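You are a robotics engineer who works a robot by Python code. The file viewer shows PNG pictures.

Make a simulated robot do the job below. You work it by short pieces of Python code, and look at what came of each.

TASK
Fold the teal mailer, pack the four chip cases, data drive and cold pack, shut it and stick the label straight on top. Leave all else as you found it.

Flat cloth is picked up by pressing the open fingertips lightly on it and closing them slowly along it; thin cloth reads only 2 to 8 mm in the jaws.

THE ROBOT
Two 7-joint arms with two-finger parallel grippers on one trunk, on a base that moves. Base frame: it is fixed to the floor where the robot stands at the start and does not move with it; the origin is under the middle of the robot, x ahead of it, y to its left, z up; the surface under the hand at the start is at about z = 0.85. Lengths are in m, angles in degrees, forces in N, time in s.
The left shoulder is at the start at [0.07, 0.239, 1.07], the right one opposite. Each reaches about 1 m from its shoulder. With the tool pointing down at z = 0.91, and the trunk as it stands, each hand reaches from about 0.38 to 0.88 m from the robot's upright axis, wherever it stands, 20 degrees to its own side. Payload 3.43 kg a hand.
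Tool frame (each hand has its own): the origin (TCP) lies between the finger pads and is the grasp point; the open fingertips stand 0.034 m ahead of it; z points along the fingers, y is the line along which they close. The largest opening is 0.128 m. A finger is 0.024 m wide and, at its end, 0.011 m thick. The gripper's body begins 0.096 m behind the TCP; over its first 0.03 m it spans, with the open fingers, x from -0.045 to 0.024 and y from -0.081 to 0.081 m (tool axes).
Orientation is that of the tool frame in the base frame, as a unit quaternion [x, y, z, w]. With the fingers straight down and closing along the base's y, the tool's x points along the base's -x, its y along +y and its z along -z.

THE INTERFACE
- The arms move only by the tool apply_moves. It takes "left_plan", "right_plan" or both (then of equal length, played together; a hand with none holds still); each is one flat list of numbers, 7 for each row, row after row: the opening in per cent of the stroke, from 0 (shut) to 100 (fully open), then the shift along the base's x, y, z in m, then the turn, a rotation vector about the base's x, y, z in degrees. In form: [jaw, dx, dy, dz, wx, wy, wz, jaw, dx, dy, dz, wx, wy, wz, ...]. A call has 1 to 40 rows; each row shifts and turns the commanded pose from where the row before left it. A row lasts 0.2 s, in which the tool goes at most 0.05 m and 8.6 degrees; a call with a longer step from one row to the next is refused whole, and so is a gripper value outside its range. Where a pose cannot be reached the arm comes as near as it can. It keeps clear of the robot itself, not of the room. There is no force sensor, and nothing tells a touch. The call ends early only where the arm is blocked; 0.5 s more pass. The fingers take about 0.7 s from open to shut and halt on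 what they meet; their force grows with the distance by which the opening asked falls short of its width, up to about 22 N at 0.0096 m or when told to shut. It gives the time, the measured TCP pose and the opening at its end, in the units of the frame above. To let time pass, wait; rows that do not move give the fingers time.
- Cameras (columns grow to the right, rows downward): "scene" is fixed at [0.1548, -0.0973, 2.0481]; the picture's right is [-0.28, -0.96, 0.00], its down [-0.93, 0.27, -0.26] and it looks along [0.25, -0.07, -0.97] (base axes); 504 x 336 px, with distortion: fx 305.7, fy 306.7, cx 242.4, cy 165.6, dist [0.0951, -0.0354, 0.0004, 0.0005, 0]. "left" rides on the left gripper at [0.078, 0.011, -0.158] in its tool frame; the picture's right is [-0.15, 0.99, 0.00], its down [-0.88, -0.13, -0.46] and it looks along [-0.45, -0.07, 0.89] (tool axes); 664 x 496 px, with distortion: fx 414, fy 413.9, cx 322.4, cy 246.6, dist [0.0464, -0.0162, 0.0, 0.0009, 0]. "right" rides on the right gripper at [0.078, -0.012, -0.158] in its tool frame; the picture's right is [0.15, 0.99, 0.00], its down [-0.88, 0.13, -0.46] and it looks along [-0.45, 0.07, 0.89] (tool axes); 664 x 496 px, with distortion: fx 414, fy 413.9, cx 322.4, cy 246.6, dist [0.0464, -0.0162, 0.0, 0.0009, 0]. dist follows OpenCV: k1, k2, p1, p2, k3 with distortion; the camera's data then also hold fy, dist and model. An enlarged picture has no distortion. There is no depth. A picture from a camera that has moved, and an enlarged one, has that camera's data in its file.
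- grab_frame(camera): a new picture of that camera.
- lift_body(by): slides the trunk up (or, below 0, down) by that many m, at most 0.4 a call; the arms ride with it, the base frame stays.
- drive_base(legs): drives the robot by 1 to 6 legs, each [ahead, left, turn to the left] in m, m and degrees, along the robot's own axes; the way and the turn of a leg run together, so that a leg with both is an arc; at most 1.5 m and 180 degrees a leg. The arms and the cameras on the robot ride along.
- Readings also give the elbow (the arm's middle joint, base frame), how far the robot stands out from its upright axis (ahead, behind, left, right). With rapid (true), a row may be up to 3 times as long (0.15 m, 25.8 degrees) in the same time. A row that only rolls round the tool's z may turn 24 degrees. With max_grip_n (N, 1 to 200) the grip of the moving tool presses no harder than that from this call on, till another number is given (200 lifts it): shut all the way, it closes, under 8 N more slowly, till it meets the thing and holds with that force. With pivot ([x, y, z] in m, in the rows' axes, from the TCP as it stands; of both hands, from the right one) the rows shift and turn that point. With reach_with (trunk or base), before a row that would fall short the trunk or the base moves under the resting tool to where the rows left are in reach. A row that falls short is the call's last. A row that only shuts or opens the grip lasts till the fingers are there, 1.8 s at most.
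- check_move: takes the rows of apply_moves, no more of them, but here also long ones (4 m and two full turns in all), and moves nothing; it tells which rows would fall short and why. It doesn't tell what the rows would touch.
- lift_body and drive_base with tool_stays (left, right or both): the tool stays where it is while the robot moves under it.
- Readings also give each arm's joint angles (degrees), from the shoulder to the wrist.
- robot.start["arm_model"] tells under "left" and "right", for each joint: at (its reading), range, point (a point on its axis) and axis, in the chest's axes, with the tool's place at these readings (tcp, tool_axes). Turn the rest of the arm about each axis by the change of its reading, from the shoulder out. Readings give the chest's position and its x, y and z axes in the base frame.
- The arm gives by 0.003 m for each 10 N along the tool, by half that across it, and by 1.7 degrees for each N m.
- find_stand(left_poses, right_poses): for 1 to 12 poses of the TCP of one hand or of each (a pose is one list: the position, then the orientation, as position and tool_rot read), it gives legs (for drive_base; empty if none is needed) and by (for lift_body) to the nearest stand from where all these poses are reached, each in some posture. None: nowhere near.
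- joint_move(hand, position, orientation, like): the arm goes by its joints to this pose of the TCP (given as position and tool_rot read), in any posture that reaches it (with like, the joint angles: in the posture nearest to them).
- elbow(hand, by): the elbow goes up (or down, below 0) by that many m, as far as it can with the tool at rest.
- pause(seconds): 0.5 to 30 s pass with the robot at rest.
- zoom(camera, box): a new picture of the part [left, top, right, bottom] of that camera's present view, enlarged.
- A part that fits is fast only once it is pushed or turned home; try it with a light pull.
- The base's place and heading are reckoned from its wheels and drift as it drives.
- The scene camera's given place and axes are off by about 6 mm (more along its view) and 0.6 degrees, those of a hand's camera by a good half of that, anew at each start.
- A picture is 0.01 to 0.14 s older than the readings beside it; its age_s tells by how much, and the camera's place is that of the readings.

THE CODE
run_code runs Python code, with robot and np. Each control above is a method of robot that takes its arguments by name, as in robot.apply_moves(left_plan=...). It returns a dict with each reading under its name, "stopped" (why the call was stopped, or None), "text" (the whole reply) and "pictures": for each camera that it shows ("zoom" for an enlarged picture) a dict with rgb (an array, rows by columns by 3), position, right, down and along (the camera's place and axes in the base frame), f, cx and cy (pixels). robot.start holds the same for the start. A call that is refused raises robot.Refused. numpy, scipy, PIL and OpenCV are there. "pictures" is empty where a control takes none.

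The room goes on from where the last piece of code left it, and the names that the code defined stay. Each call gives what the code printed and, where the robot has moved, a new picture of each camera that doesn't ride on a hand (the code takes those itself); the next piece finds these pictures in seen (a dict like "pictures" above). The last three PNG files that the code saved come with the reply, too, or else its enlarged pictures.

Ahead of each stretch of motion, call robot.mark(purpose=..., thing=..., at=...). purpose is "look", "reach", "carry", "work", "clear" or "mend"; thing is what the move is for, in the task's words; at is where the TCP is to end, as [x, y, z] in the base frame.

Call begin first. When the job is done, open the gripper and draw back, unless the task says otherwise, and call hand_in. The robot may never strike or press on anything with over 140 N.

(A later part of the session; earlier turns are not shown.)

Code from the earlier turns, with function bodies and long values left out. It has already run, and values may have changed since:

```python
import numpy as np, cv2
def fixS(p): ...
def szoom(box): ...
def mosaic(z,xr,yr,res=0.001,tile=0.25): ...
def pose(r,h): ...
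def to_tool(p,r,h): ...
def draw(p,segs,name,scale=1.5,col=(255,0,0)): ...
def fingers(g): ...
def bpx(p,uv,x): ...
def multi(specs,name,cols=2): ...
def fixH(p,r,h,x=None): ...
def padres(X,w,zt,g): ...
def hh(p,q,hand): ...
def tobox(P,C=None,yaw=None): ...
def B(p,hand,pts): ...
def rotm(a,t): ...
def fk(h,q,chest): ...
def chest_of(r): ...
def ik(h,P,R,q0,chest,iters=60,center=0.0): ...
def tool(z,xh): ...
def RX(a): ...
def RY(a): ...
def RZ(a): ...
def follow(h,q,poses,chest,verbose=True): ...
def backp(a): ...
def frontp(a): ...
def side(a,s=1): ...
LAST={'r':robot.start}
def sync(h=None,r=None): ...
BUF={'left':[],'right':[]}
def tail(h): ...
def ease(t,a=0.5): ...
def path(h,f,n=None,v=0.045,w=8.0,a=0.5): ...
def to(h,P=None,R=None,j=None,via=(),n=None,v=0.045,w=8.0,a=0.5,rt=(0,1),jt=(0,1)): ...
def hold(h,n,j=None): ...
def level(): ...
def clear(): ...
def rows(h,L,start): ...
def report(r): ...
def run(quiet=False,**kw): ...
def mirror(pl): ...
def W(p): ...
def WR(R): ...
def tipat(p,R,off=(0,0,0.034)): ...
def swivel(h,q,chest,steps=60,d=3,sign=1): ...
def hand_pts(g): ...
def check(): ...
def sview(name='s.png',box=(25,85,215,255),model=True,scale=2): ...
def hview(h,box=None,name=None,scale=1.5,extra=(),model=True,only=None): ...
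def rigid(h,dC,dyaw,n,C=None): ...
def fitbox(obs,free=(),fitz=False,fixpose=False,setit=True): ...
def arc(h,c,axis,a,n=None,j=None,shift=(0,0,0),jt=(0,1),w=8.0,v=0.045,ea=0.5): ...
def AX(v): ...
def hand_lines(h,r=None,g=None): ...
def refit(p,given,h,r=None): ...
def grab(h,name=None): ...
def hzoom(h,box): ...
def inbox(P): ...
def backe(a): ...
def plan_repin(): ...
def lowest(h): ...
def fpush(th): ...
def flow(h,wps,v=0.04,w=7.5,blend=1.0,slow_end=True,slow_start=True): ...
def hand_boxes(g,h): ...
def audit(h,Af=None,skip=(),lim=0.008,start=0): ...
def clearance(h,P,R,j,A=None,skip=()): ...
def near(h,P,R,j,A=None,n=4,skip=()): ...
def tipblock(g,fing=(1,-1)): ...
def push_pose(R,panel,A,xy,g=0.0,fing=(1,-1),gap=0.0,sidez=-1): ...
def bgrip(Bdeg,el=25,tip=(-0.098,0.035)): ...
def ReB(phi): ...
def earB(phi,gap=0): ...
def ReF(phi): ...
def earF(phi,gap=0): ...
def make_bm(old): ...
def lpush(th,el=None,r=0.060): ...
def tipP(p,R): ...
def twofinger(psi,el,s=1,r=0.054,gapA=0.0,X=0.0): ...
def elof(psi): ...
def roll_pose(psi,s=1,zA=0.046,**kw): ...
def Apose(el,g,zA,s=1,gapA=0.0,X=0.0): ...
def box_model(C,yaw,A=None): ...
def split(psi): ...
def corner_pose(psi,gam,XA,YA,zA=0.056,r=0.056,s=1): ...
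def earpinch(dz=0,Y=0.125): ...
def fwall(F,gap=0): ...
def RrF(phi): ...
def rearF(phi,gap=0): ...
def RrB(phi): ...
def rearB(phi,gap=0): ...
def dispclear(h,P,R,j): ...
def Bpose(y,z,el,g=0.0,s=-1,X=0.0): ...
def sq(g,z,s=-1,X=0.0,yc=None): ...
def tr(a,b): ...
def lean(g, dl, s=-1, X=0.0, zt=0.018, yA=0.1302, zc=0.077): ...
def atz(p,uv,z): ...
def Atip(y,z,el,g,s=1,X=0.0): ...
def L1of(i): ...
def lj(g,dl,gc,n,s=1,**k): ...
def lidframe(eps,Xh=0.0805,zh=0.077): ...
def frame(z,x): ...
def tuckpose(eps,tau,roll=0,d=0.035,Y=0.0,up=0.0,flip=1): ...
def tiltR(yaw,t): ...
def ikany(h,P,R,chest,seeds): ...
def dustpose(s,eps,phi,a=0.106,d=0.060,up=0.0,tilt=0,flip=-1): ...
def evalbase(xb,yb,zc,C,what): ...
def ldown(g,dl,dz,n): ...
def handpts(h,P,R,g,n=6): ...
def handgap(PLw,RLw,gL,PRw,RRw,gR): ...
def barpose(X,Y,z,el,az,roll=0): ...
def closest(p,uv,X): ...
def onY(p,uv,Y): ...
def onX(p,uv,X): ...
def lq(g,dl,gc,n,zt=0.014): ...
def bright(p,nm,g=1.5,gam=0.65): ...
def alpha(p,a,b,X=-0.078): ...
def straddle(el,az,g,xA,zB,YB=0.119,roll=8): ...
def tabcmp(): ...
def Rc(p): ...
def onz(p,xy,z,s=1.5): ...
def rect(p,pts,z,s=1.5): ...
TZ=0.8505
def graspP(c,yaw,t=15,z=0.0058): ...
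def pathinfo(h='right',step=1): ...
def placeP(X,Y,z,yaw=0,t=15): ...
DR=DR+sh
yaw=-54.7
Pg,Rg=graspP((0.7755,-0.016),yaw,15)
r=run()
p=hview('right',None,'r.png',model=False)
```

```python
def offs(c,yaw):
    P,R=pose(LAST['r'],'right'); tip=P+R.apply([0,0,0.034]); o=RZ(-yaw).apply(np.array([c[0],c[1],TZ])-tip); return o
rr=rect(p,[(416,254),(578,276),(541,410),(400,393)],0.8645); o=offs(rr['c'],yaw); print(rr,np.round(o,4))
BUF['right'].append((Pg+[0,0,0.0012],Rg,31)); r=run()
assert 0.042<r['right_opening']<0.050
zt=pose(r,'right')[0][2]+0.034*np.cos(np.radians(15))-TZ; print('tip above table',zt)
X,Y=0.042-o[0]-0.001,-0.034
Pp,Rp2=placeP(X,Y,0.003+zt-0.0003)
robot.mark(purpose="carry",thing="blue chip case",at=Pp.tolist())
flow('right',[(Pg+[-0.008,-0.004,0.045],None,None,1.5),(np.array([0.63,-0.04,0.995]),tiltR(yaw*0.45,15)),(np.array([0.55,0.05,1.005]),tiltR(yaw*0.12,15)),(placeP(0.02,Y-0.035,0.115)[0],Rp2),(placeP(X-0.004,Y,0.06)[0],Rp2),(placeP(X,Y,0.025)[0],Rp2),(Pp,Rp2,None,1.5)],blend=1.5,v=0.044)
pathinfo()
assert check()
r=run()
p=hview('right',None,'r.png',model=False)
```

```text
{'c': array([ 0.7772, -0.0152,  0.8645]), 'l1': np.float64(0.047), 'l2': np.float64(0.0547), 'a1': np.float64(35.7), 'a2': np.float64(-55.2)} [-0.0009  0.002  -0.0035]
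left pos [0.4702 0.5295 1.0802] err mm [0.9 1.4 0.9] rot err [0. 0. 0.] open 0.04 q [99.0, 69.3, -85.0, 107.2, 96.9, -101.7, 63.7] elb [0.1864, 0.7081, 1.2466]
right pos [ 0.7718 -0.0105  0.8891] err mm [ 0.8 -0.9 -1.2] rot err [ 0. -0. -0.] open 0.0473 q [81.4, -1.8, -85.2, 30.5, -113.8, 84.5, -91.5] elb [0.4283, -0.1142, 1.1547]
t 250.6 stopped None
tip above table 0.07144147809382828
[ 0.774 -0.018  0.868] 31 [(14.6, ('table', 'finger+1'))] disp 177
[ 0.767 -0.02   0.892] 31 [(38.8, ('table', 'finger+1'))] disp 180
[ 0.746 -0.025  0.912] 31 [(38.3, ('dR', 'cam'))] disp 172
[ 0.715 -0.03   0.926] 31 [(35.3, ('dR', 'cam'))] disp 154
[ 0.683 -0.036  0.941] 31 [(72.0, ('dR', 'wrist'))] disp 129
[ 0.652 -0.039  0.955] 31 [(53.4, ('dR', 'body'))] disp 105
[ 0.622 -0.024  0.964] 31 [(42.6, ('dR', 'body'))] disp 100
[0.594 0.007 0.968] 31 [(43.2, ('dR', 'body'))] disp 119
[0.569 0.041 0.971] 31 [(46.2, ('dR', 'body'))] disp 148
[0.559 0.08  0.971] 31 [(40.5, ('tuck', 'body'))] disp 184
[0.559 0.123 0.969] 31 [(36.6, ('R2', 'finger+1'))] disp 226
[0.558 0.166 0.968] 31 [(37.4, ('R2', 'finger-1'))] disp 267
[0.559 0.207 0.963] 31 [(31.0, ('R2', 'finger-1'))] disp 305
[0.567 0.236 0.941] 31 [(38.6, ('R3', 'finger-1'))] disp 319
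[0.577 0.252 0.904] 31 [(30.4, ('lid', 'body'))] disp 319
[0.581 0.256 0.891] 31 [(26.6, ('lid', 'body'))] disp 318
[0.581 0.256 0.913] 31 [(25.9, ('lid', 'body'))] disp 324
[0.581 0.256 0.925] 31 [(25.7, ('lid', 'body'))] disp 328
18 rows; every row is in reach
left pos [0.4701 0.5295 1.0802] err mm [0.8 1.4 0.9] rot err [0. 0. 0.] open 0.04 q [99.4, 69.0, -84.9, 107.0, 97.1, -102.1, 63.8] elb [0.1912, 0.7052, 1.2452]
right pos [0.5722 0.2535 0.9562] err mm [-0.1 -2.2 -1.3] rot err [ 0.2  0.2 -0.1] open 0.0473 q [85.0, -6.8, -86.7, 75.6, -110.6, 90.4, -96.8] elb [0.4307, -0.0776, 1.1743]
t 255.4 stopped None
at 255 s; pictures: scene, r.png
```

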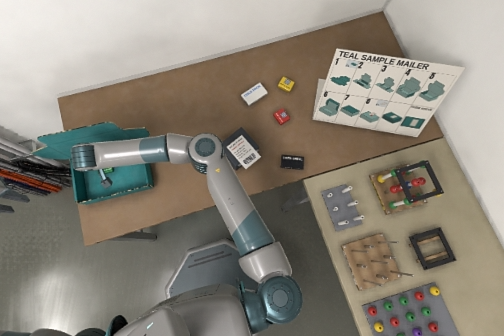

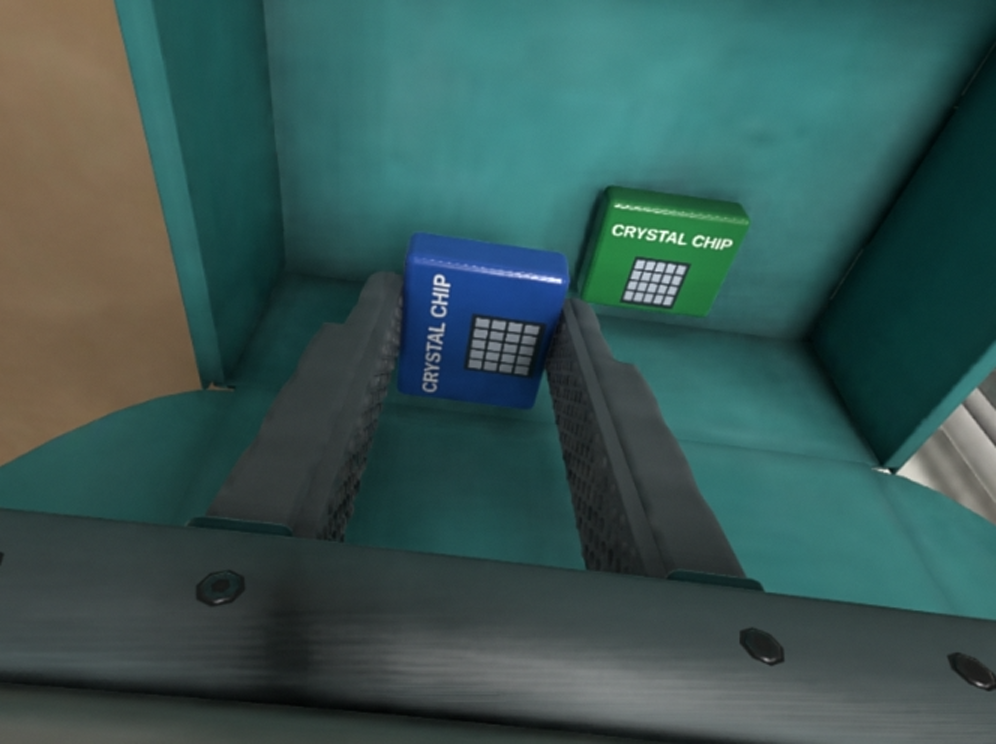

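```python
print('green now',inbox(rect(p,[(606,201),(751,221),(711,317),(579,300)],TZ+0.0175)['c']))
Pp,Rp2=placeP(X,Y,0.0088)
robot.mark(purpose="carry",thing="blue chip case",at=Pp.tolist())
flow('right',[(placeP(X,Y,0.028)[0],Rp2),(Pp,Rp2,None,1.5)])
assert check()
r=run()
def tipz(r=None):
    P,R=pose(r or LAST['r'],'right'); return (P+R.apply([0,0,0.034]))[2]-TZ
print(tipz()); assert tipz()<0.012
robot.mark(purpose="clear",thing="blue chip case",at=placeP(0.02,-0.05,0.115)[0].tolist())
hold('right',1,43); r=run()
assert r['right_opening']>0.053
Pg,Rg=graspP((0.609,-0.405),15,15)
Pl=Pg+[-0.035,0.01,0.10]
robot.mark(purpose="reach",thing="red chip case",at=Pg.tolist())
flow('right',[(placeP(X-0.002,Y,0.04)[0],None,None,1.2),(placeP(0.02,Y-0.01,0.115)[0],None,48),(np.array([0.553,0.05,1.005]),tiltR(3,15),56),(Pl,Rg,56)],blend=1.5,v=0.046)
pathinfo()
assert check()
r=run()
p=hview('right',None,'r.png',model=False)
```

```text
green now [0.0443 0.0352 0.0175]
4 rows; every row is in reach
left pos [0.4701 0.5295 1.0802] err mm [0.8 1.4 0.9] rot err [0. 0. 0.] open 0.04 q [99.0, 69.2, -85.0, 107.2, 96.8, -101.6, 63.8] elb [0.1854, 0.7067, 1.2458]
right pos [0.5707 0.2534 0.892 ] err mm [-1.6 -2.3 -0.1] rot err [ 0.2  0.2 -0.1] open 0.0473 q [79.2, -7.1, -89.5, 73.8, -115.7, 86.5, -97.0] elb [0.4203, -0.0764, 1.1393]
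t 256.6 stopped None
0.008630599855726118
left pos [0.4701 0.5295 1.0802] err mm [0.8 1.4 0.9] rot err [0. 0. 0.] open 0.04 q [98.9, 69.2, -85.0, 107.2, 96.8, -101.6, 63.8] elb [0.1854, 0.7067, 1.2458]
right pos [0.5706 0.2536 0.8917] err mm [-1.7 -2.1 -0.4] rot err [0.2 0.2 0.1] open 0.055 q [79.1, -7.2, -89.5, 73.6, -115.7, 86.5, -97.1] elb [0.4217, -0.0737, 1.137]
t 257.5 stopped None
[0.58  0.256 0.868] 43 [(13.6, ('base', 'finger+1'))] disp 312
[0.577 0.254 0.894] 44 [(30.2, ('lid', 'body'))] disp 318
[0.568 0.25  0.933] 46 [(38.9, ('dR', 'body'))] disp 328
[0.56  0.231 0.962] 48 [(36.0, ('R2', 'finger-1'))] disp 320
[0.56  0.191 0.967] 50 [(34.0, ('R2', 'finger-1'))] disp 279
[0.56  0.147 0.969] 52 [(37.6, ('R2', 'finger+1'))] disp 235
[0.561 0.102 0.97 ] 54 [(39.8, ('R2', 'finger+1'))] disp 190
[0.562 0.058 0.971] 55 [(44.9, ('dR', 'finger+1'))] disp 147
[0.563 0.014 0.971] 56 [(64.0, ('dR', 'finger+1'))] disp 105
[ 0.564 -0.03   0.969] 56 [(84.4, ('dR', 'body'))] disp 67
[ 0.566 -0.074  0.968] 56 [(114.8, ('table', 'finger+1'))] disp 43
[ 0.567 -0.119  0.966] 56 [(113.2, ('table', 'finger+1'))] disp 40
[ 0.568 -0.163  0.965] 56 [(111.7, ('table', 'finger+1'))] disp 38
[ 0.569 -0.207  0.963] 56 [(110.1, ('table', 'finger+1'))] disp 37
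[ 0.571 -0.251  0.961] 56 [(108.5, ('table', 'finger+1'))] disp 35
[ 0.572 -0.295  0.96 ] 56 [(106.9, ('table', 'finger+1'))] disp 34
[ 0.573 -0.339  0.958] 56 [(105.4, ('table', 'finger+1'))] disp 47
[ 0.575 -0.379  0.957] 56 [(104.0, ('table', 'finger+1'))] disp 78
[ 0.575 -0.395  0.956] 56 [(103.4, ('table', 'finger+1'))] disp 91
19 rows; every row is in reach
left pos [0.4688 0.5277 1.0789] err mm [-0.5 -0.4 -0.4] rot err [ 0.  -0.1 -0. ] open 0.04 q [98.9, 69.2, -85.1, 107.0, 96.8, -101.5, 63.4] elb [0.1885, 0.707, 1.2467]
right pos [ 0.5662 -0.4004  0.9887] err mm [-0.3 -3.4 -0.4] rot err [-0.3  0.1  0. ] open 0.0712 q [79.5, 68.4, -75.3, 97.6, -96.8, 80.8, -166.4] elb [0.1943, -0.5448, 1.1883]
t 262.5 stopped None
at 262 s; pictures: scene, r.png
```

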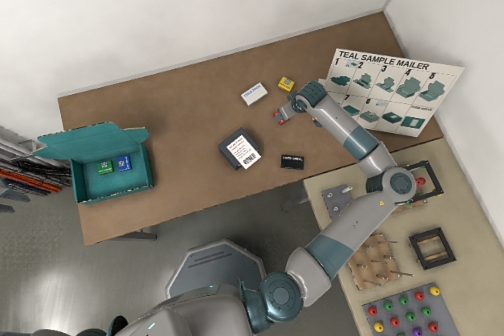

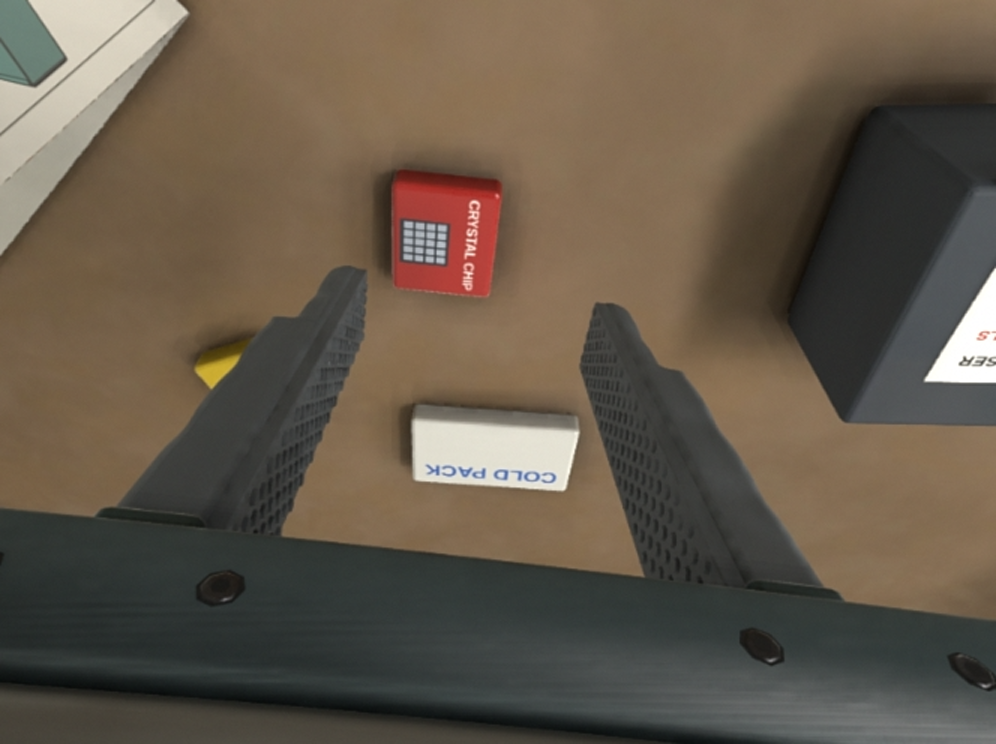

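```python
rr=rect(p,[(392,180),(503,192),(490,297),(392,289)],0.8645); print(rr)
pc=hzoom('right',(260,240,400,350)); draw(pc,[],'c.png',1.5)
for yaw,t in((rr['a2'],15),(rr['a2'],20),(rr['a2']-90,15),(rr['a2']-90,10)):
    Pg,Rg=graspP(rr['c'],yaw,t)
    flow('right',[(Pg+[-0.008,0.0,0.045],Rg,56),(Pg,Rg,56,2)]); print(yaw,t); check(); clear()
q=sview('s.png',(215,50,345,180),model=False)
```

```text
{'c': array([ 0.6056, -0.4066,  0.8645]), 'l1': np.float64(0.0479), 'l2': np.float64(0.0556), 'a1': np.float64(108.6), 'a2': np.float64(17.7)}
17.7 15
5 rows; right hand would fall short: row 4 (row 4: joint 7 at its end (1 is at the shoulder); short by 0.02 m and 0.0 degrees; another posture of the arm reaches the last pose; with reach_with the robot looks for a place from which the rows are in reach)
17.7 20
5 rows; every row is in reach
-72.3 15
15 rows; every row is in reach
-72.3 10
15 rows; every row is in reach
at 262 s; pictures: scene, c.png, s.png
```

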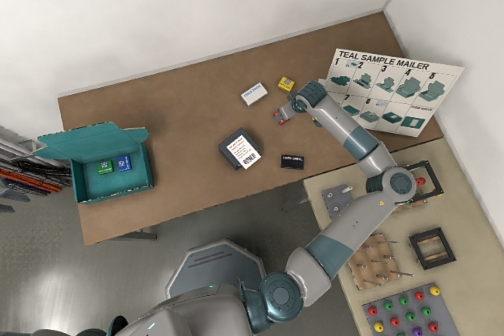

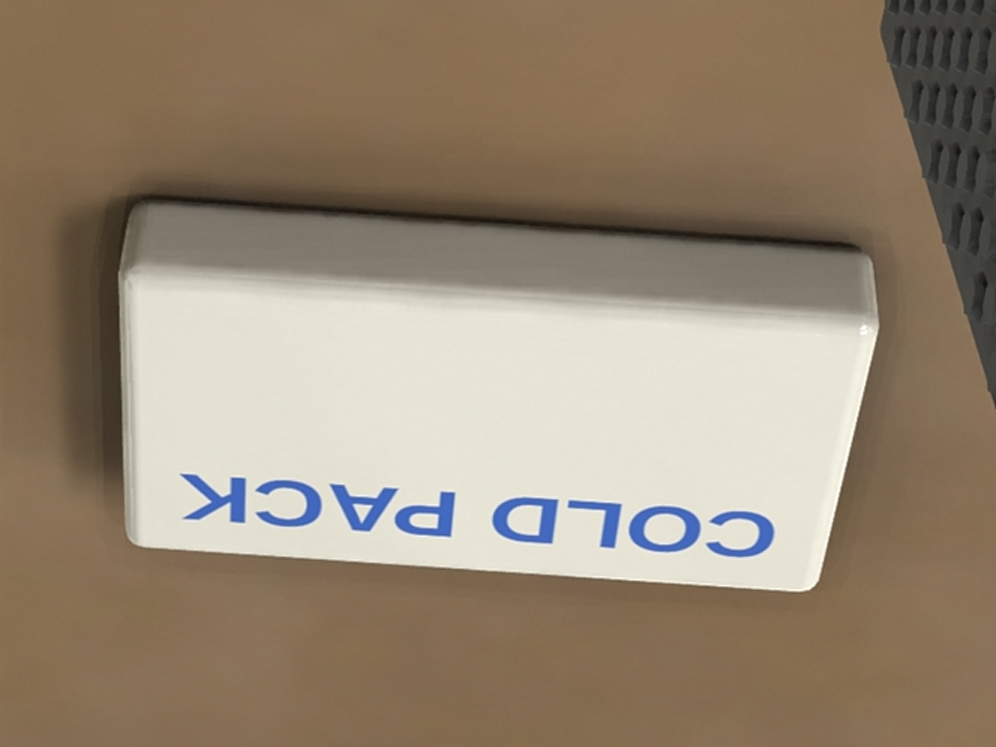

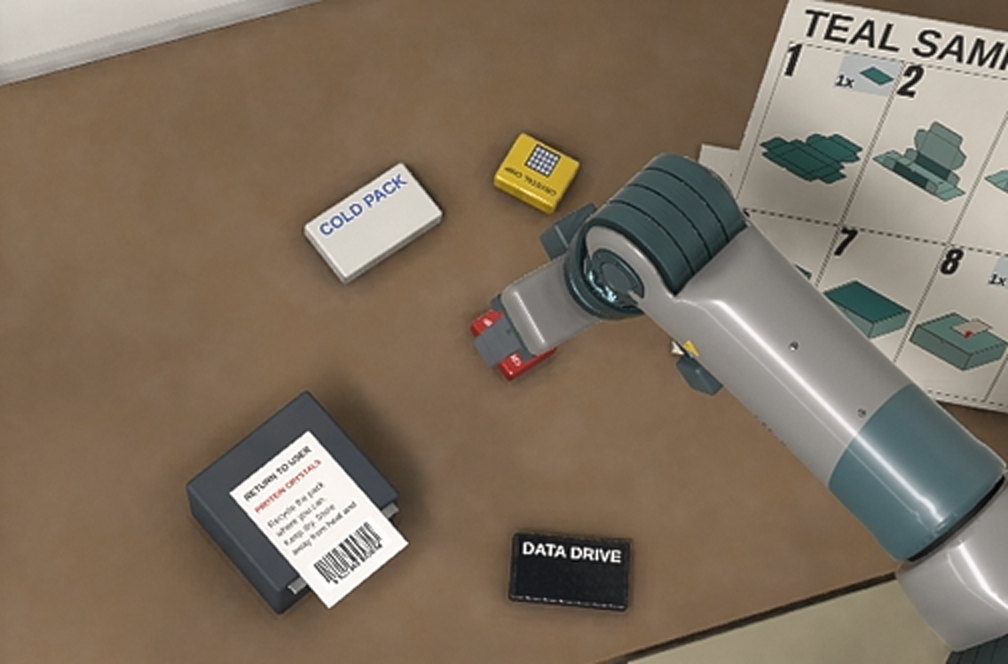

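```python
print([np.round(onz(pc,x,0.8505),4) for x in [(133,195),(869,245)]])
for z in(0.866,0.868,0.870):
    print(z,[np.round(onz(pc,x,z),4) for x in [(118,272),(882,322)]],rect(pc,[(118,272),(882,322),(817,594),(127,546)],z))
yaw=18.0
Pg,Rg=graspP((0.605,-0.405),yaw,20,z=0.0068)
flow('right',[(Pg+[-0.008,0.0,0.045],Rg,56),(Pg,Rg,56,2)]); pathinfo()
assert check()
r=run()
p=hview('right',None,'r.png',model=False)
```

```text
[array([ 0.7236, -0.3821,  0.8505]), array([ 0.6898, -0.2897,  0.8505])]
0.866 [array([ 0.7223, -0.3826,  0.866 ]), array([ 0.6881, -0.29  ,  0.866 ])] {'c': array([ 0.7318, -0.3266,  0.866 ]), 'l1': np.float64(0.0986), 'l2': np.float64(0.0567), 'a1': np.float64(110.0), 'a2': np.float64(20.0)}
0.868 [array([ 0.7202, -0.3831,  0.868 ]), array([ 0.6863, -0.2912,  0.868 ])] {'c': array([ 0.7296, -0.3275,  0.868 ]), 'l1': np.float64(0.0978), 'l2': np.float64(0.0562), 'a1': np.float64(110.0), 'a2': np.float64(20.0)}
0.87 [array([ 0.7181, -0.3835,  0.87  ]), array([ 0.6845, -0.2924,  0.87  ])] {'c': array([ 0.7275, -0.3284,  0.87  ]), 'l1': np.float64(0.097), 'l2': np.float64(0.0558), 'a1': np.float64(110.0), 'a2': np.float64(20.0)}
[ 0.582 -0.398  0.94 ] 56 [(87.2, ('table', 'finger-1'))] disp 93
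[ 0.595 -0.403  0.91 ] 56 [(55.8, ('table', 'finger-1'))] disp 97
[ 0.601 -0.405  0.887] 56 [(32.9, ('table', 'finger+1'))] disp 97
[ 0.604 -0.405  0.867] 56 [(13.2, ('table', 'finger+1'))] disp 89
[ 0.606 -0.405  0.857] 56 [(3.4, ('table', 'finger+1'))] disp 84
5 rows; every row is in reach
left pos [0.4689 0.5278 1.0788] err mm [-0.4 -0.3 -0.5] rot err [0. 0. 0.] open 0.04 q [99.0, 69.2, -85.0, 106.9, 96.9, -101.7, 63.4] elb [0.1885, 0.707, 1.2467]
right pos [ 0.5936 -0.4103  0.8888] err mm [-1.3 -2.  -0.4] rot err [-0.   0.3 -0.1] open 0.0712 q [80.0, 67.3, -91.7, 91.8, -97.2, 59.3, -171.9] elb [0.1994, -0.5446, 1.1792]
t 263.9 stopped None
at 264 s; pictures: scene, r.png
```

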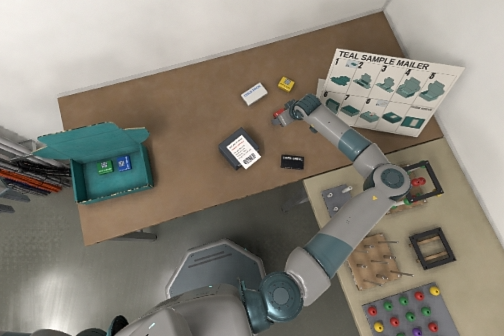

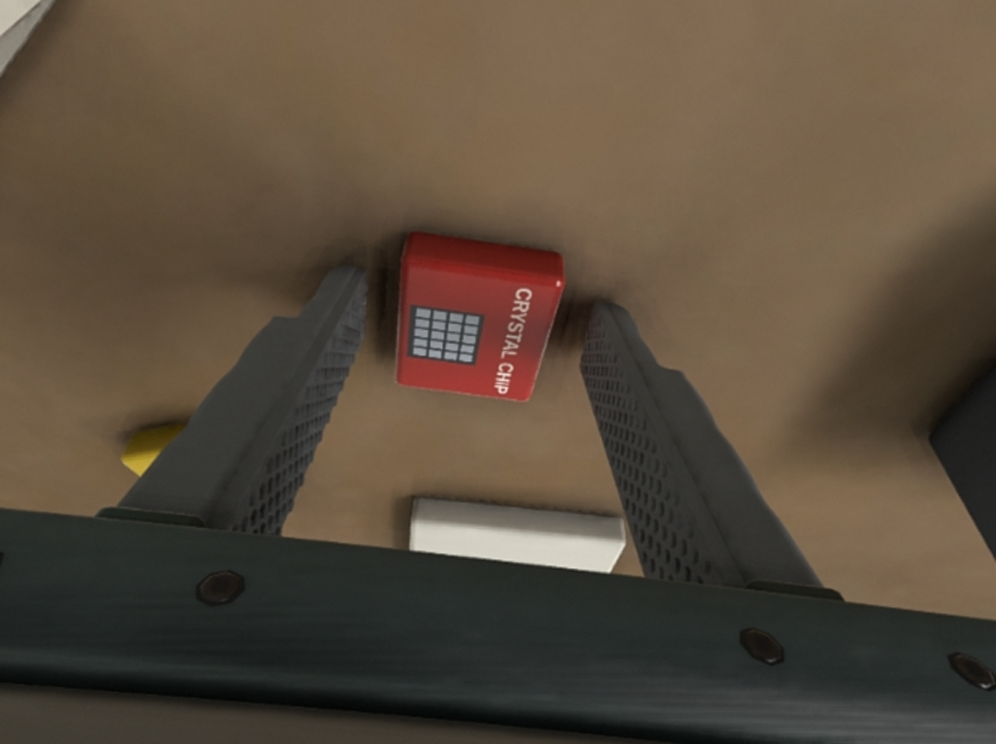

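```python
rr=rect(p,[(401,257),(566,280),(528,402),(396,384)],0.8645); o=offs(rr['c'],yaw); print(rr,np.round(o,4))
hold('right',1,31); r=run()
assert 0.042<r['right_opening']<0.050
zt=tipz(); print('tip above table',zt); assert 0.003<zt<0.01
X,Y=-0.021-o[0]-0.001,0.036
Pp,Rp2=placeP(X,Y,0.003+zt,t=20)
robot.mark(purpose="carry",thing="red chip case",at=Pp.tolist())
flow('right',[(Pg+[-0.008,0.003,0.05],None,None,1.5),(np.array([0.56,-0.32,1.005]),tiltR(12,20)),(np.array([0.52,0.15,1.005]),tiltR(1,20)),(placeP(X,Y-0.04,0.11,t=20)[0],Rp2),(placeP(X,Y,0.06,t=20)[0],Rp2),(placeP(X,Y,0.026,t=20)[0],Rp2),(Pp,Rp2,None,1.5)],blend=1.5,v=0.046)
pathinfo()
assert check()
r=run()
p=hview('right',None,'r.png',model=False); print(tipz())
```

```text
{'c': array([ 0.6052, -0.4078,  0.8645]), 'l1': np.float64(0.0466), 'l2': np.float64(0.0541), 'a1': np.float64(107.7), 'a2': np.float64(18.0)} [ 0.0003 -0.0012 -0.0063]
left pos [0.4688 0.5277 1.0789] err mm [-0.5 -0.4 -0.4] rot err [ 0.  -0.1 -0. ] open 0.04 q [99.0, 69.2, -85.0, 106.9, 96.9, -101.7, 63.4] elb [0.1885, 0.707, 1.2467]
right pos [ 0.5936 -0.4103  0.8893] err mm [-1.3 -2.   0.1] rot err [-0.   0.3 -0.1] open 0.0472 q [79.9, 67.4, -91.7, 91.7, -97.1, 59.3, -172.0] elb [0.1994, -0.5446, 1.1792]
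t 264.7 stopped None
tip above table 0.006792859915871863
[ 0.604 -0.404  0.869] 31 [(14.8, ('table', 'finger+1'))] disp 90
[ 0.599 -0.399  0.897] 31 [(43.2, ('table', 'finger+1'))] disp 107
[ 0.59  -0.378  0.926] 31 [(71.8, ('table', 'finger+1'))] disp 93
[ 0.58  -0.344  0.952] 31 [(98.2, ('table', 'finger+1'))] disp 63
[ 0.571 -0.307  0.97 ] 31 [(116.0, ('table', 'finger+1'))] disp 47
[ 0.567 -0.264  0.973] 31 [(119.1, ('table', 'finger+1'))] disp 46
[ 0.563 -0.22   0.973] 31 [(119.1, ('table', 'finger+1'))] disp 46
[ 0.559 -0.176  0.973] 31 [(119.1, ('table', 'finger+1'))] disp 46
[ 0.556 -0.132  0.973] 31 [(119.1, ('table', 'finger+1'))] disp 46
[ 0.552 -0.088  0.973] 31 [(119.1, ('table', 'finger+1'))] disp 47
[ 0.548 -0.043  0.973] 31 [(112.8, ('dR', 'body'))] disp 71
[0.544 0.001 0.973] 31 [(95.5, ('dR', 'body'))] disp 109
[0.541 0.045 0.973] 31 [(72.9, ('dR', 'finger+1'))] disp 151
[0.537 0.089 0.973] 31 [(58.0, ('R1', 'finger+1'))] disp 193
[0.533 0.133 0.973] 31 [(38.3, ('R2', 'finger+1'))] disp 237
[0.529 0.177 0.971] 31 [(36.4, ('R2', 'finger-1'))] disp 280
[0.524 0.221 0.967] 31 [(39.3, ('R2', 'finger-1'))] disp 323
[0.52  0.265 0.961] 31 [(64.7, ('F', 'finger+1'))] disp 359
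[0.518 0.3   0.942] 31 [(54.7, ('F', 'finger+1'))] disp 383
[0.518 0.322 0.906] 31 [(42.3, ('F', 'finger+1'))] disp 390
[0.519 0.327 0.876] 31 [(20.6, ('base', 'finger-1'))] disp 387
[0.519 0.327 0.864] 31 [(8.3, ('base', 'finger-1'))] disp 384
[0.519 0.327 0.86 ] 31 [(4.6, ('base', 'finger-1'))] disp 383
23 rows; every row is in reach
left pos [0.4691 0.5284 1.0807] err mm [-0.2  0.3  1.4] rot err [0. 0. 0.] open 0.04 q [99.2, 69.0, -85.0, 107.1, 97.0, -101.9, 63.8] elb [0.1884, 0.7076, 1.2457]
right pos [0.5065 0.3259 0.8936] err mm [-0.4 -1.4  1.4] rot err [0.2 0.2 0.1] open 0.0472 q [84.1, -16.1, -98.6, 76.3, -114.1, 83.6, -82.9] elb [0.4082, -0.0096, 1.168]
t 269.9 stopped None
0.011111852829697955
at 270 s; pictures: scene, r.png
```

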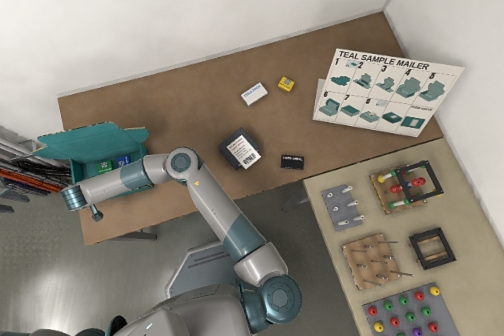

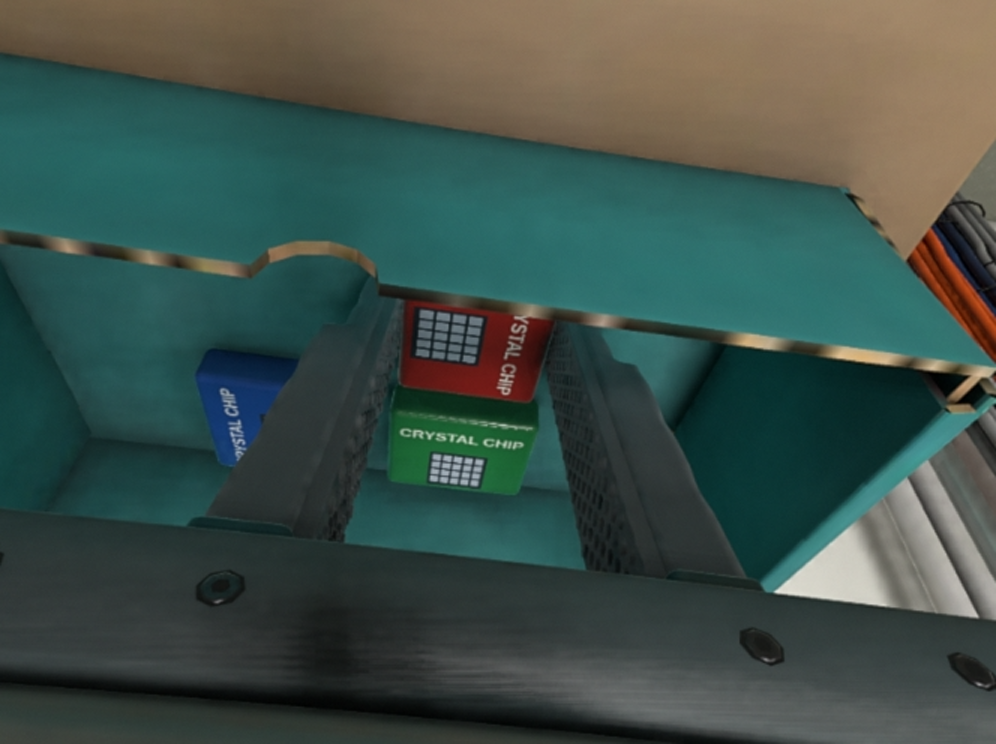

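```python
robot.mark(purpose="clear",thing="red chip case",at=placeP(-0.02,0.0,0.115,t=20)[0].tolist())
hold('right',1,44); r=run()
assert r['right_opening']>0.054
from scipy.optimize import least_squares
ps=robot.grab_frame(camera='scene')['pictures']['scene']
zs=szoom((295,35,475,155)); zs=dict(zs); zs['position']=zs['position']+DR; draw(zs,[],'s.png',2)
```

```text
left pos [0.4691 0.5283 1.0807] err mm [-0.2  0.2  1.4] rot err [0. 0. 0.] open 0.04 q [99.2, 69.0, -85.0, 107.1, 97.0, -101.9, 63.8] elb [0.1878, 0.7076, 1.2462]
right pos [0.5072 0.3248 0.8937] err mm [ 0.3 -2.5  1.5] rot err [0.2 0.2 0.1] open 0.0561 q [84.1, -16.0, -98.6, 76.4, -114.0, 83.6, -83.1] elb [0.4093, -0.0133, 1.164]
t 271.5 stopped None
at 272 s; pictures: scene, s.png
```

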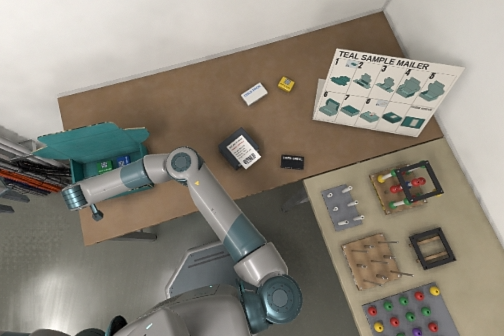

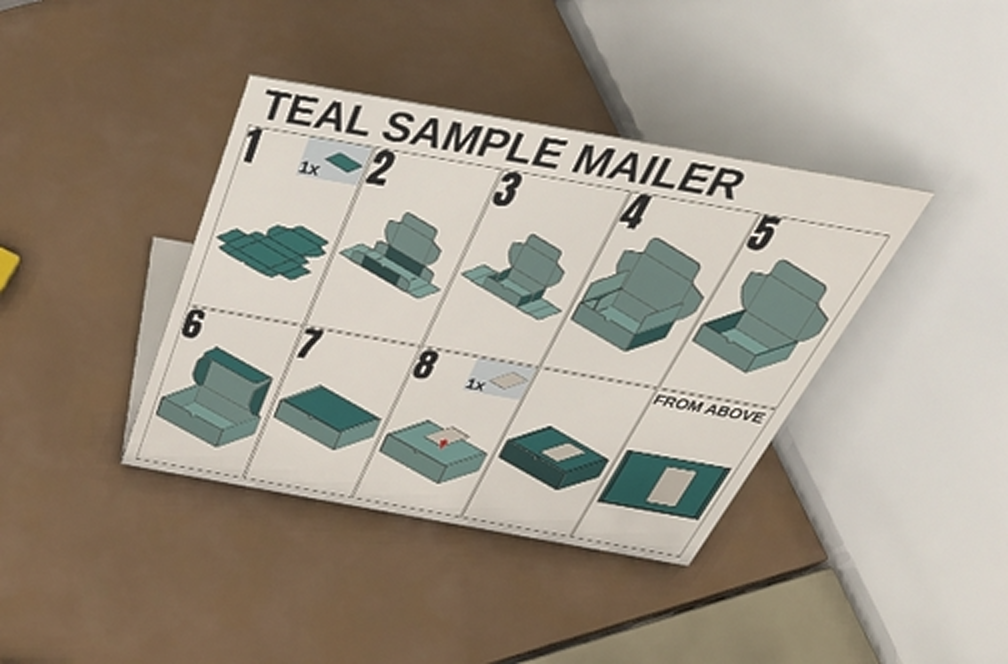

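```python
bl=onz(zs,(121,463),0.853,2); br=onz(zs,(689,566),0.853,2); print(bl,br,onz(zs,(153,238),0.853,2))
e=(br-bl)/np.linalg.norm(br-bl)
for z in np.arange(0.95,1.2,0.03):
    tl=onz(zs,(250,75),z,2); tr=onz(zs,(935,193),z,2); print(round(z,2),np.round(tl,3),np.round((tl-bl)@e,3),np.round((tr-br)@e,3))
zy=szoom((265,65,310,105)); zy=dict(zy); zy['position']=zy['position']+DR; draw(zy,[],'y.png',2)
zd=szoom((270,145,315,180)); zd=dict(zd); zd['position']=zd['position']+DR; draw(zd,[],'d.png',2)
```

```text
[ 0.5624 -0.5334  0.853 ] [ 0.3719 -0.915   0.853 ] [ 0.7347 -0.619   0.853 ]
0.95 [ 0.795 -0.69   0.95 ] 0.036 0.112
0.98 [ 0.778 -0.674  0.98 ] 0.03 0.091
1.01 [ 0.76  -0.658  1.01 ] 0.023 0.071
1.04 [ 0.743 -0.642  1.04 ] 0.017 0.051
1.07 [ 0.725 -0.626  1.07 ] 0.01 0.031
1.1 [ 0.708 -0.61   1.1  ] 0.003 0.01
1.13 [ 0.69  -0.594  1.13 ] -0.003 -0.01
1.16 [ 0.673 -0.577  1.16 ] -0.01 -0.03
1.19 [ 0.655 -0.561  1.19 ] -0.016 -0.05
at 272 s; pictures: y.png, d.png
```

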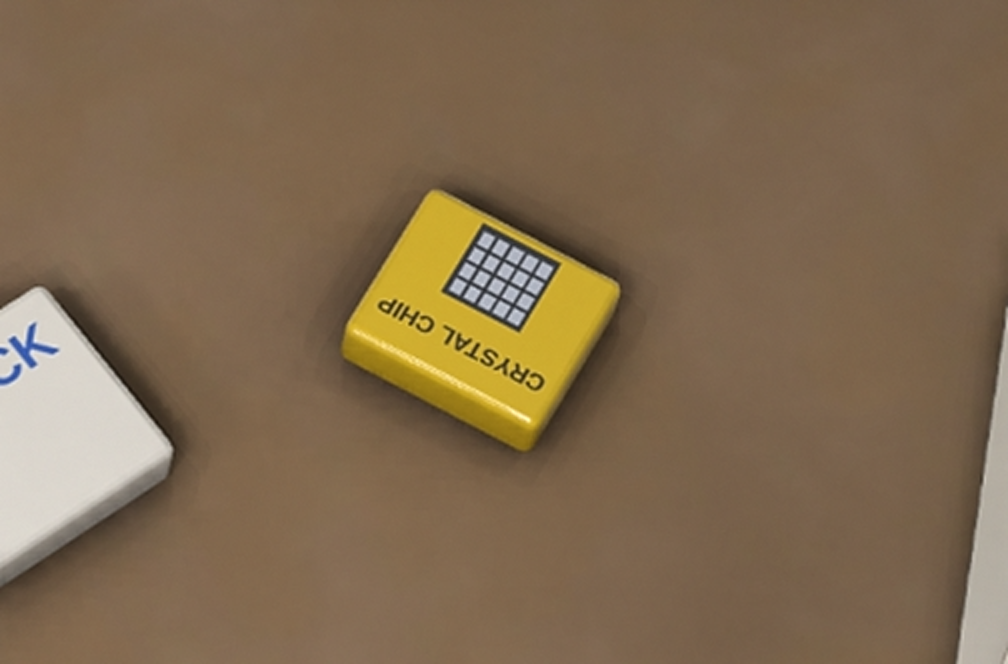

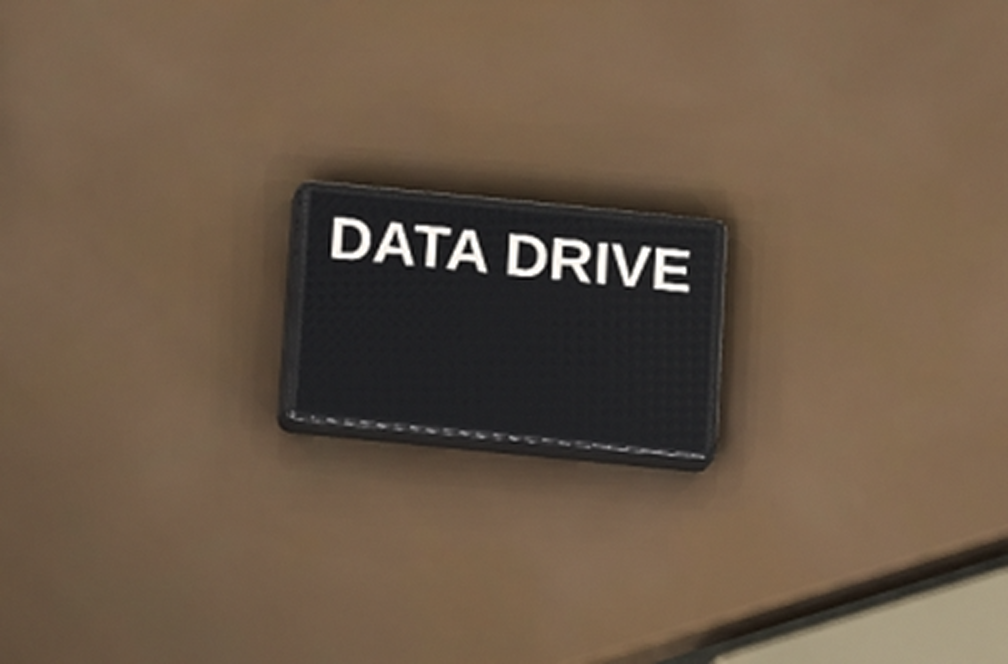

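```python
ry=rect(zy,[(529,428),(343,327),(434,186),(625,285)],0.8645,2); print(ry)
rd=rect(zd,[(712,463),(285,421),(303,181),(729,219)],0.862,2); print(rd)
yaw=(ry['a1']-90+ry['a2'])/2
Pg,Rg=graspP(ry['c']+[-0.002,0.0,0],yaw,15,z=0.0068)
robot.mark(purpose="reach",thing="yellow chip case",at=Pg.tolist())
flow('right',[(placeP(X-0.002,Y,0.04,t=20)[0],None,None,1.2),(placeP(X+0.005,Y-0.04,0.115,t=20)[0],None,48),(np.array([0.535,0.08,1.005]),tiltR(-8,18),56),(np.array([0.64,-0.32,0.995]),tiltR(yaw*0.85,15),62),(Pg+[-0.015,0.014,0.055],Rg,62)],blend=1.5,v=0.046)
pathinfo(step=2)
assert check()
r=run()
p=hview('right',None,'r.png',model=False)
```

```text
{'c': array([ 0.7444, -0.4736,  0.8645]), 'l1': np.float64(0.0553), 'l2': np.float64(0.0481), 'a1': np.float64(43.6), 'a2': np.float64(-47.8)}
{'c': array([ 0.4062, -0.3939,  0.862 ]), 'l1': np.float64(0.0912), 'l2': np.float64(0.0539), 'a1': np.float64(68.9), 'a2': np.float64(-22.0)}
[0.518 0.327 0.869] 44 [(13.4, ('base', 'finger-1'))] disp 385
[0.52  0.305 0.931] 46 [(52.7, ('F', 'finger-1'))] disp 383
[0.528 0.235 0.967] 50 [(41.5, ('R2', 'finger-1'))] disp 324
[0.538 0.145 0.97 ] 53 [(38.3, ('R2', 'finger+1'))] disp 233
[0.552 0.055 0.972] 56 [(46.4, ('dR', 'finger+1'))] disp 145
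[ 0.574 -0.034  0.97 ] 58 [(76.2, ('dR', 'body'))] disp 68
[ 0.596 -0.122  0.967] 59 [(114.1, ('table', 'finger-1'))] disp 41
[ 0.618 -0.211  0.965] 60 [(111.9, ('table', 'finger-1'))] disp 39
[ 0.64  -0.299  0.963] 62 [(109.7, ('table', 'finger-1'))] disp 70
[ 0.678 -0.377  0.943] 62 [(90.2, ('table', 'finger+1'))] disp 140
[ 0.72  -0.447  0.917] 62 [(64.2, ('table', 'finger+1'))] disp 177
22 rows; every row is in reach
left pos [0.4693 0.5276 1.081 ] err mm [ 0.  -0.5  1.7] rot err [0. 0. 0.] open 0.04 q [98.8, 69.3, -84.8, 107.1, 96.8, -101.7, 63.5] elb [0.1899, 0.7061, 1.2473]
right pos [ 0.7217 -0.4533  0.9455] err mm [-0.4  0.6  0.4] rot err [ 0.1 -0.1  0.1] open 0.0784 q [86.2, 43.9, -88.6, 53.8, -104.1, 79.1, -121.7] elb [0.3369, -0.4338, 1.192]
t 277.2 stopped None
at 277 s; pictures: scene, r.png
```

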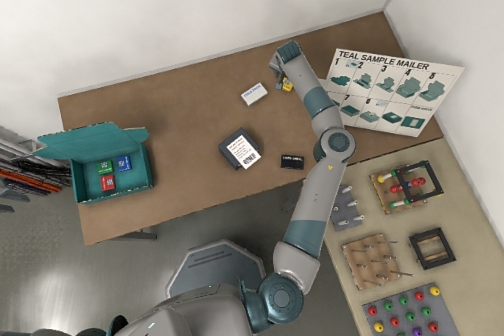

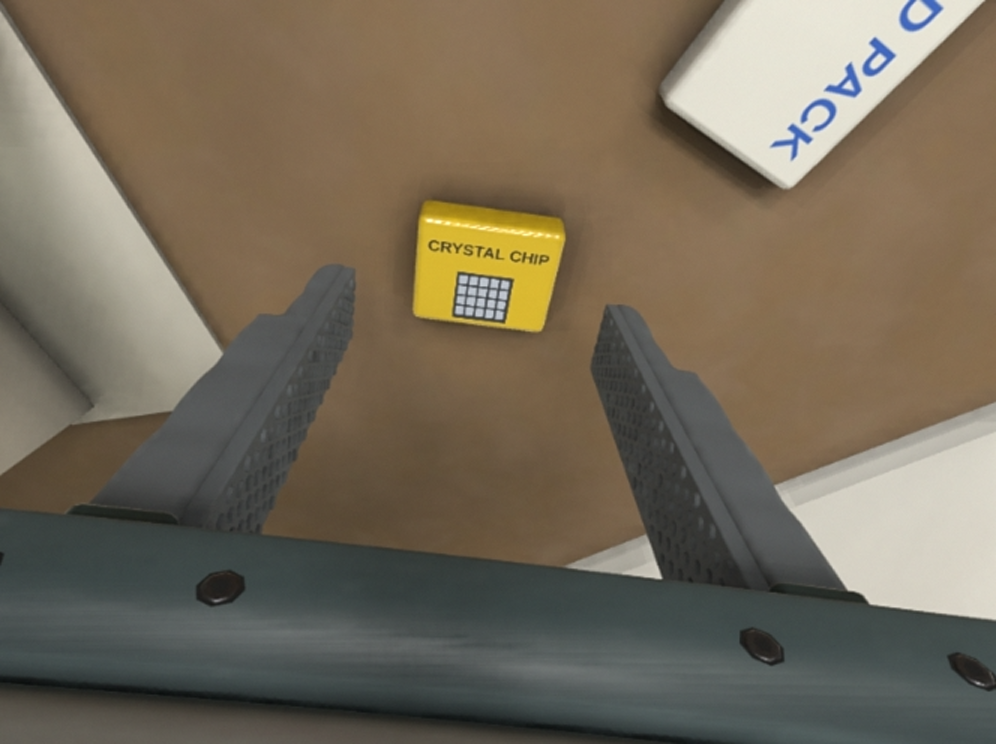

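```python
rr=rect(p,[(419,216),(568,234),(543,333),(412,317)],0.8645); print(rr)
assert np.linalg.norm(rr['c'][:2]-[0.743,-0.473])<0.012
yaw=(rr['a1']-90+rr['a2'])/2
Pg,Rg=graspP(rr['c'],yaw,15,z=0.0062)
flow('right',[(Pg+[-0.002,0.002,0.025],Rg,60),(Pg,Rg,58,1.5)]); assert check(); r=run()
hold('right',1,37); r=run()
assert 0.050<r['right_opening']<0.058
zt=tipz(); o=offs(rr['c'],yaw); print('tip above table',zt,o); assert 0.003<zt<0.01
X,Y=-0.021-o[0]-0.001,-0.036
Pp,Rp2=placeP(X,Y,0.003+zt-0.0005)
robot.mark(purpose="carry",thing="yellow chip case",at=Pp.tolist())
flow('right',[(Pg+[-0.008,0.008,0.05],None,None,1.5),(np.array([0.65,-0.34,1.0]),tiltR(yaw*0.8,15)),(np.array([0.53,0.13,1.005]),tiltR(-4,15)),(placeP(X,Y-0.03,0.115)[0],Rp2),(placeP(X,Y,0.06)[0],Rp2),(placeP(X,Y,0.026)[0],Rp2),(Pp,Rp2,None,1.5)],blend=1.5,v=0.046)
pathinfo(step=2)
assert check()
r=run()
p=hview('right',None,'r.png',model=False); print(tipz())
```

```text
{'c': array([ 0.7406, -0.4687,  0.8645]), 'l1': np.float64(0.0557), 'l2': np.float64(0.0473), 'a1': np.float64(44.3), 'a2': np.float64(-46.3)}
4 rows; every row is in reach
left pos [0.4693 0.5276 1.081 ] err mm [ 0.  -0.5  1.7] rot err [0. 0. 0.] open 0.04 q [98.8, 69.3, -84.8, 107.1, 96.8, -101.7, 63.5] elb [0.1899, 0.7061, 1.2473]
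right pos [ 0.7329 -0.4633  0.8893] err mm [-2.3 -0.2 -0.2] rot err [ 0.1 -0.   0.2] open 0.0746 q [81.6, 40.4, -88.4, 45.1, -103.8, 73.2, -126.8] elb [0.3513, -0.4145, 1.1662]
t 278.6 stopped None
left pos [0.4694 0.5276 1.0809] err mm [ 0.1 -0.5  1.6] rot err [0. 0. 0.] open 0.04 q [98.8, 69.3, -84.8, 107.1, 96.8, -101.7, 63.5] elb [0.1899, 0.7061, 1.2473]
right pos [ 0.7341 -0.4629  0.8887] err mm [-1.1  0.2 -0.8] rot err [ 0.1 -0.   0.2] open 0.0551 q [81.6, 40.3, -88.4, 44.8, -103.7, 73.2, -127.1] elb [0.3515, -0.4125, 1.1646]
t 279.2 stopped None
tip above table 0.005349815151105886 [-0.0001  0.0006 -0.0053]
[ 0.739 -0.468  0.868] 37 [(15.4, ('table', 'finger+1'))] disp 160
[ 0.717 -0.436  0.92 ] 37 [(66.7, ('table', 'finger+1'))] disp 173
[ 0.672 -0.367  0.955] 37 [(102.6, ('table', 'finger+1'))] disp 130
[ 0.642 -0.285  0.968] 37 [(114.9, ('table', 'finger-1'))] disp 65
[ 0.62  -0.197  0.969] 37 [(115.8, ('table', 'finger+1'))] disp 43
[ 0.598 -0.109  0.97 ] 37 [(116.7, ('table', 'finger+1'))] disp 47
[ 0.576 -0.021  0.971] 37 [(66.5, ('dR', 'body'))] disp 89
[0.554 0.068 0.972] 37 [(46.4, ('dR', 'finger+1'))] disp 169
[0.533 0.156 0.97 ] 37 [(38.8, ('R2', 'finger+1'))] disp 254
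[0.517 0.233 0.947] 37 [(32.8, ('R3', 'finger-1'))] disp 324
[0.517 0.255 0.876] 37 [(21.5, ('base', 'finger+1'))] disp 316
[0.517 0.255 0.858] 37 [(3.6, ('base', 'finger+1'))] disp 312
23 rows; every row is in reach
left pos [0.4695 0.5281 1.0797] err mm [0.2 0.  0.4] rot err [ 0.  -0.1 -0. ] open 0.04 q [98.8, 69.2, -84.9, 107.2, 96.8, -101.7, 63.8] elb [0.1882, 0.7084, 1.2431]
right pos [0.5084 0.2547 0.892 ] err mm [-0.  -0.6  0.8] rot err [ 0.2 -0.1 -0.1] open 0.0551 q [83.1, -6.2, -96.4, 86.0, -111.7, 85.0, -84.1] elb [0.4266, -0.0833, 1.1628]
t 284.2 stopped None
0.00866763573744933
at 284 s; pictures: scene, r.png
```

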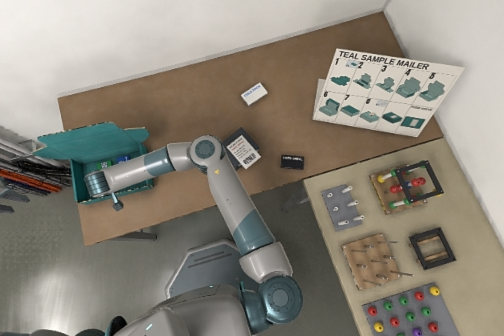

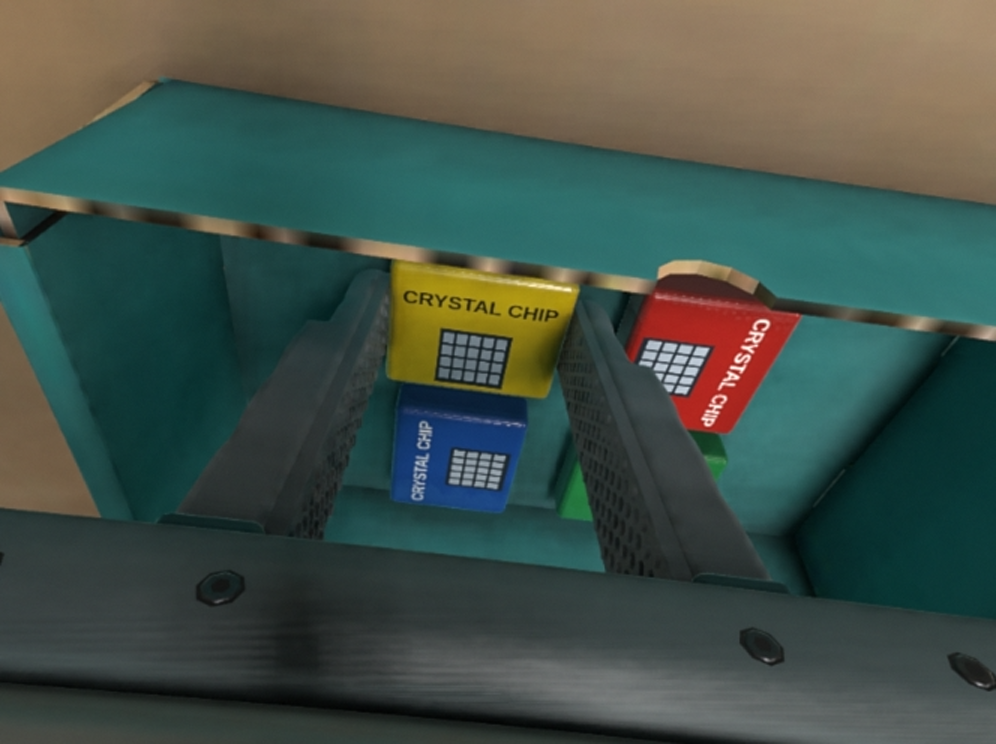

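```python
robot.mark(purpose="clear",thing="yellow chip case",at=placeP(-0.02,-0.06,0.115)[0].tolist())
hold('right',1,49); r=run()
assert r['right_opening']>0.060
yaw=-21.5
Pg,Rg=graspP((0.403,-0.390),yaw,15,z=0.0062)
robot.mark(purpose="reach",thing="data drive",at=Pg.tolist())
flow('right',[(placeP(X-0.002,Y,0.04)[0],None,None,1.2),(placeP(X-0.003,Y-0.015,0.115)[0],None,52),(np.array([0.48,0.08,1.005]),tiltR(-6,15),70),(np.array([0.40,-0.30,0.995]),tiltR(yaw*0.9,15),90),(Pg+[-0.012,0.006,0.06],Rg,90)],blend=1.5,v=0.046)
pathinfo(step=2)
assert check()
r=run()
p=hview('right',None,'r.png',model=False)
```

```text
left pos [0.4696 0.5288 1.0796] err mm [0.3 0.7 0.3] rot err [0. 0. 0.] open 0.04 q [98.8, 69.1, -84.9, 107.2, 96.8, -101.7, 63.8] elb [0.1882, 0.7084, 1.2431]
right pos [0.5082 0.2539 0.8901] err mm [-0.2 -1.4 -1.1] rot err [ 0.1  0.1 -0.1] open 0.0632 q [83.0, -6.0, -96.6, 86.2, -111.8, 84.9, -84.1] elb [0.4285, -0.0815, 1.1616]
t 285.5 stopped None
[0.517 0.255 0.868] 49 [(12.8, ('base', 'finger-1'))] disp 314
[0.514 0.246 0.934] 51 [(33.4, ('R3', 'finger-1'))] disp 330
[0.505 0.184 0.968] 58 [(38.0, ('R2', 'finger-1'))] disp 270
[0.491 0.096 0.971] 68 [(40.0, ('R2', 'finger+1'))] disp 185
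[0.474 0.008 0.97 ] 74 [(102.6, ('R1', 'finger+1'))] disp 112
[ 0.455 -0.079  0.968] 78 [(115.1, ('table', 'finger+1'))] disp 54
[ 0.437 -0.167  0.966] 83 [(112.8, ('table', 'finger+1'))] disp 53
[ 0.419 -0.254  0.963] 87 [(110.5, ('table', 'finger+1'))] disp 41
[ 0.402 -0.336  0.943] 90 [(90.5, ('table', 'finger+1'))] disp 54
[ 0.392 -0.384  0.917] 90 [(63.8, ('table', 'finger+1'))] disp 78
19 rows; every row is in reach
left pos [0.4687 0.5271 1.0799] err mm [-0.6 -1.   0.6] rot err [ 0.  -0.1 -0. ] open 0.04 q [98.5, 69.0, -84.1, 106.6, 96.9, -102.3, 63.4] elb [0.1899, 0.7046, 1.2397]
right pos [ 0.3836 -0.3837  0.9523] err mm [-0.1 -2.6  2.8] rot err [0.4 0.1 0. ] open 0.1152 q [82.3, 85.8, -87.5, 132.7, -107.9, 80.9, -109.8] elb [0.0703, -0.5865, 1.2043]
t 290.6 stopped None
at 291 s; pictures: scene, r.png
```

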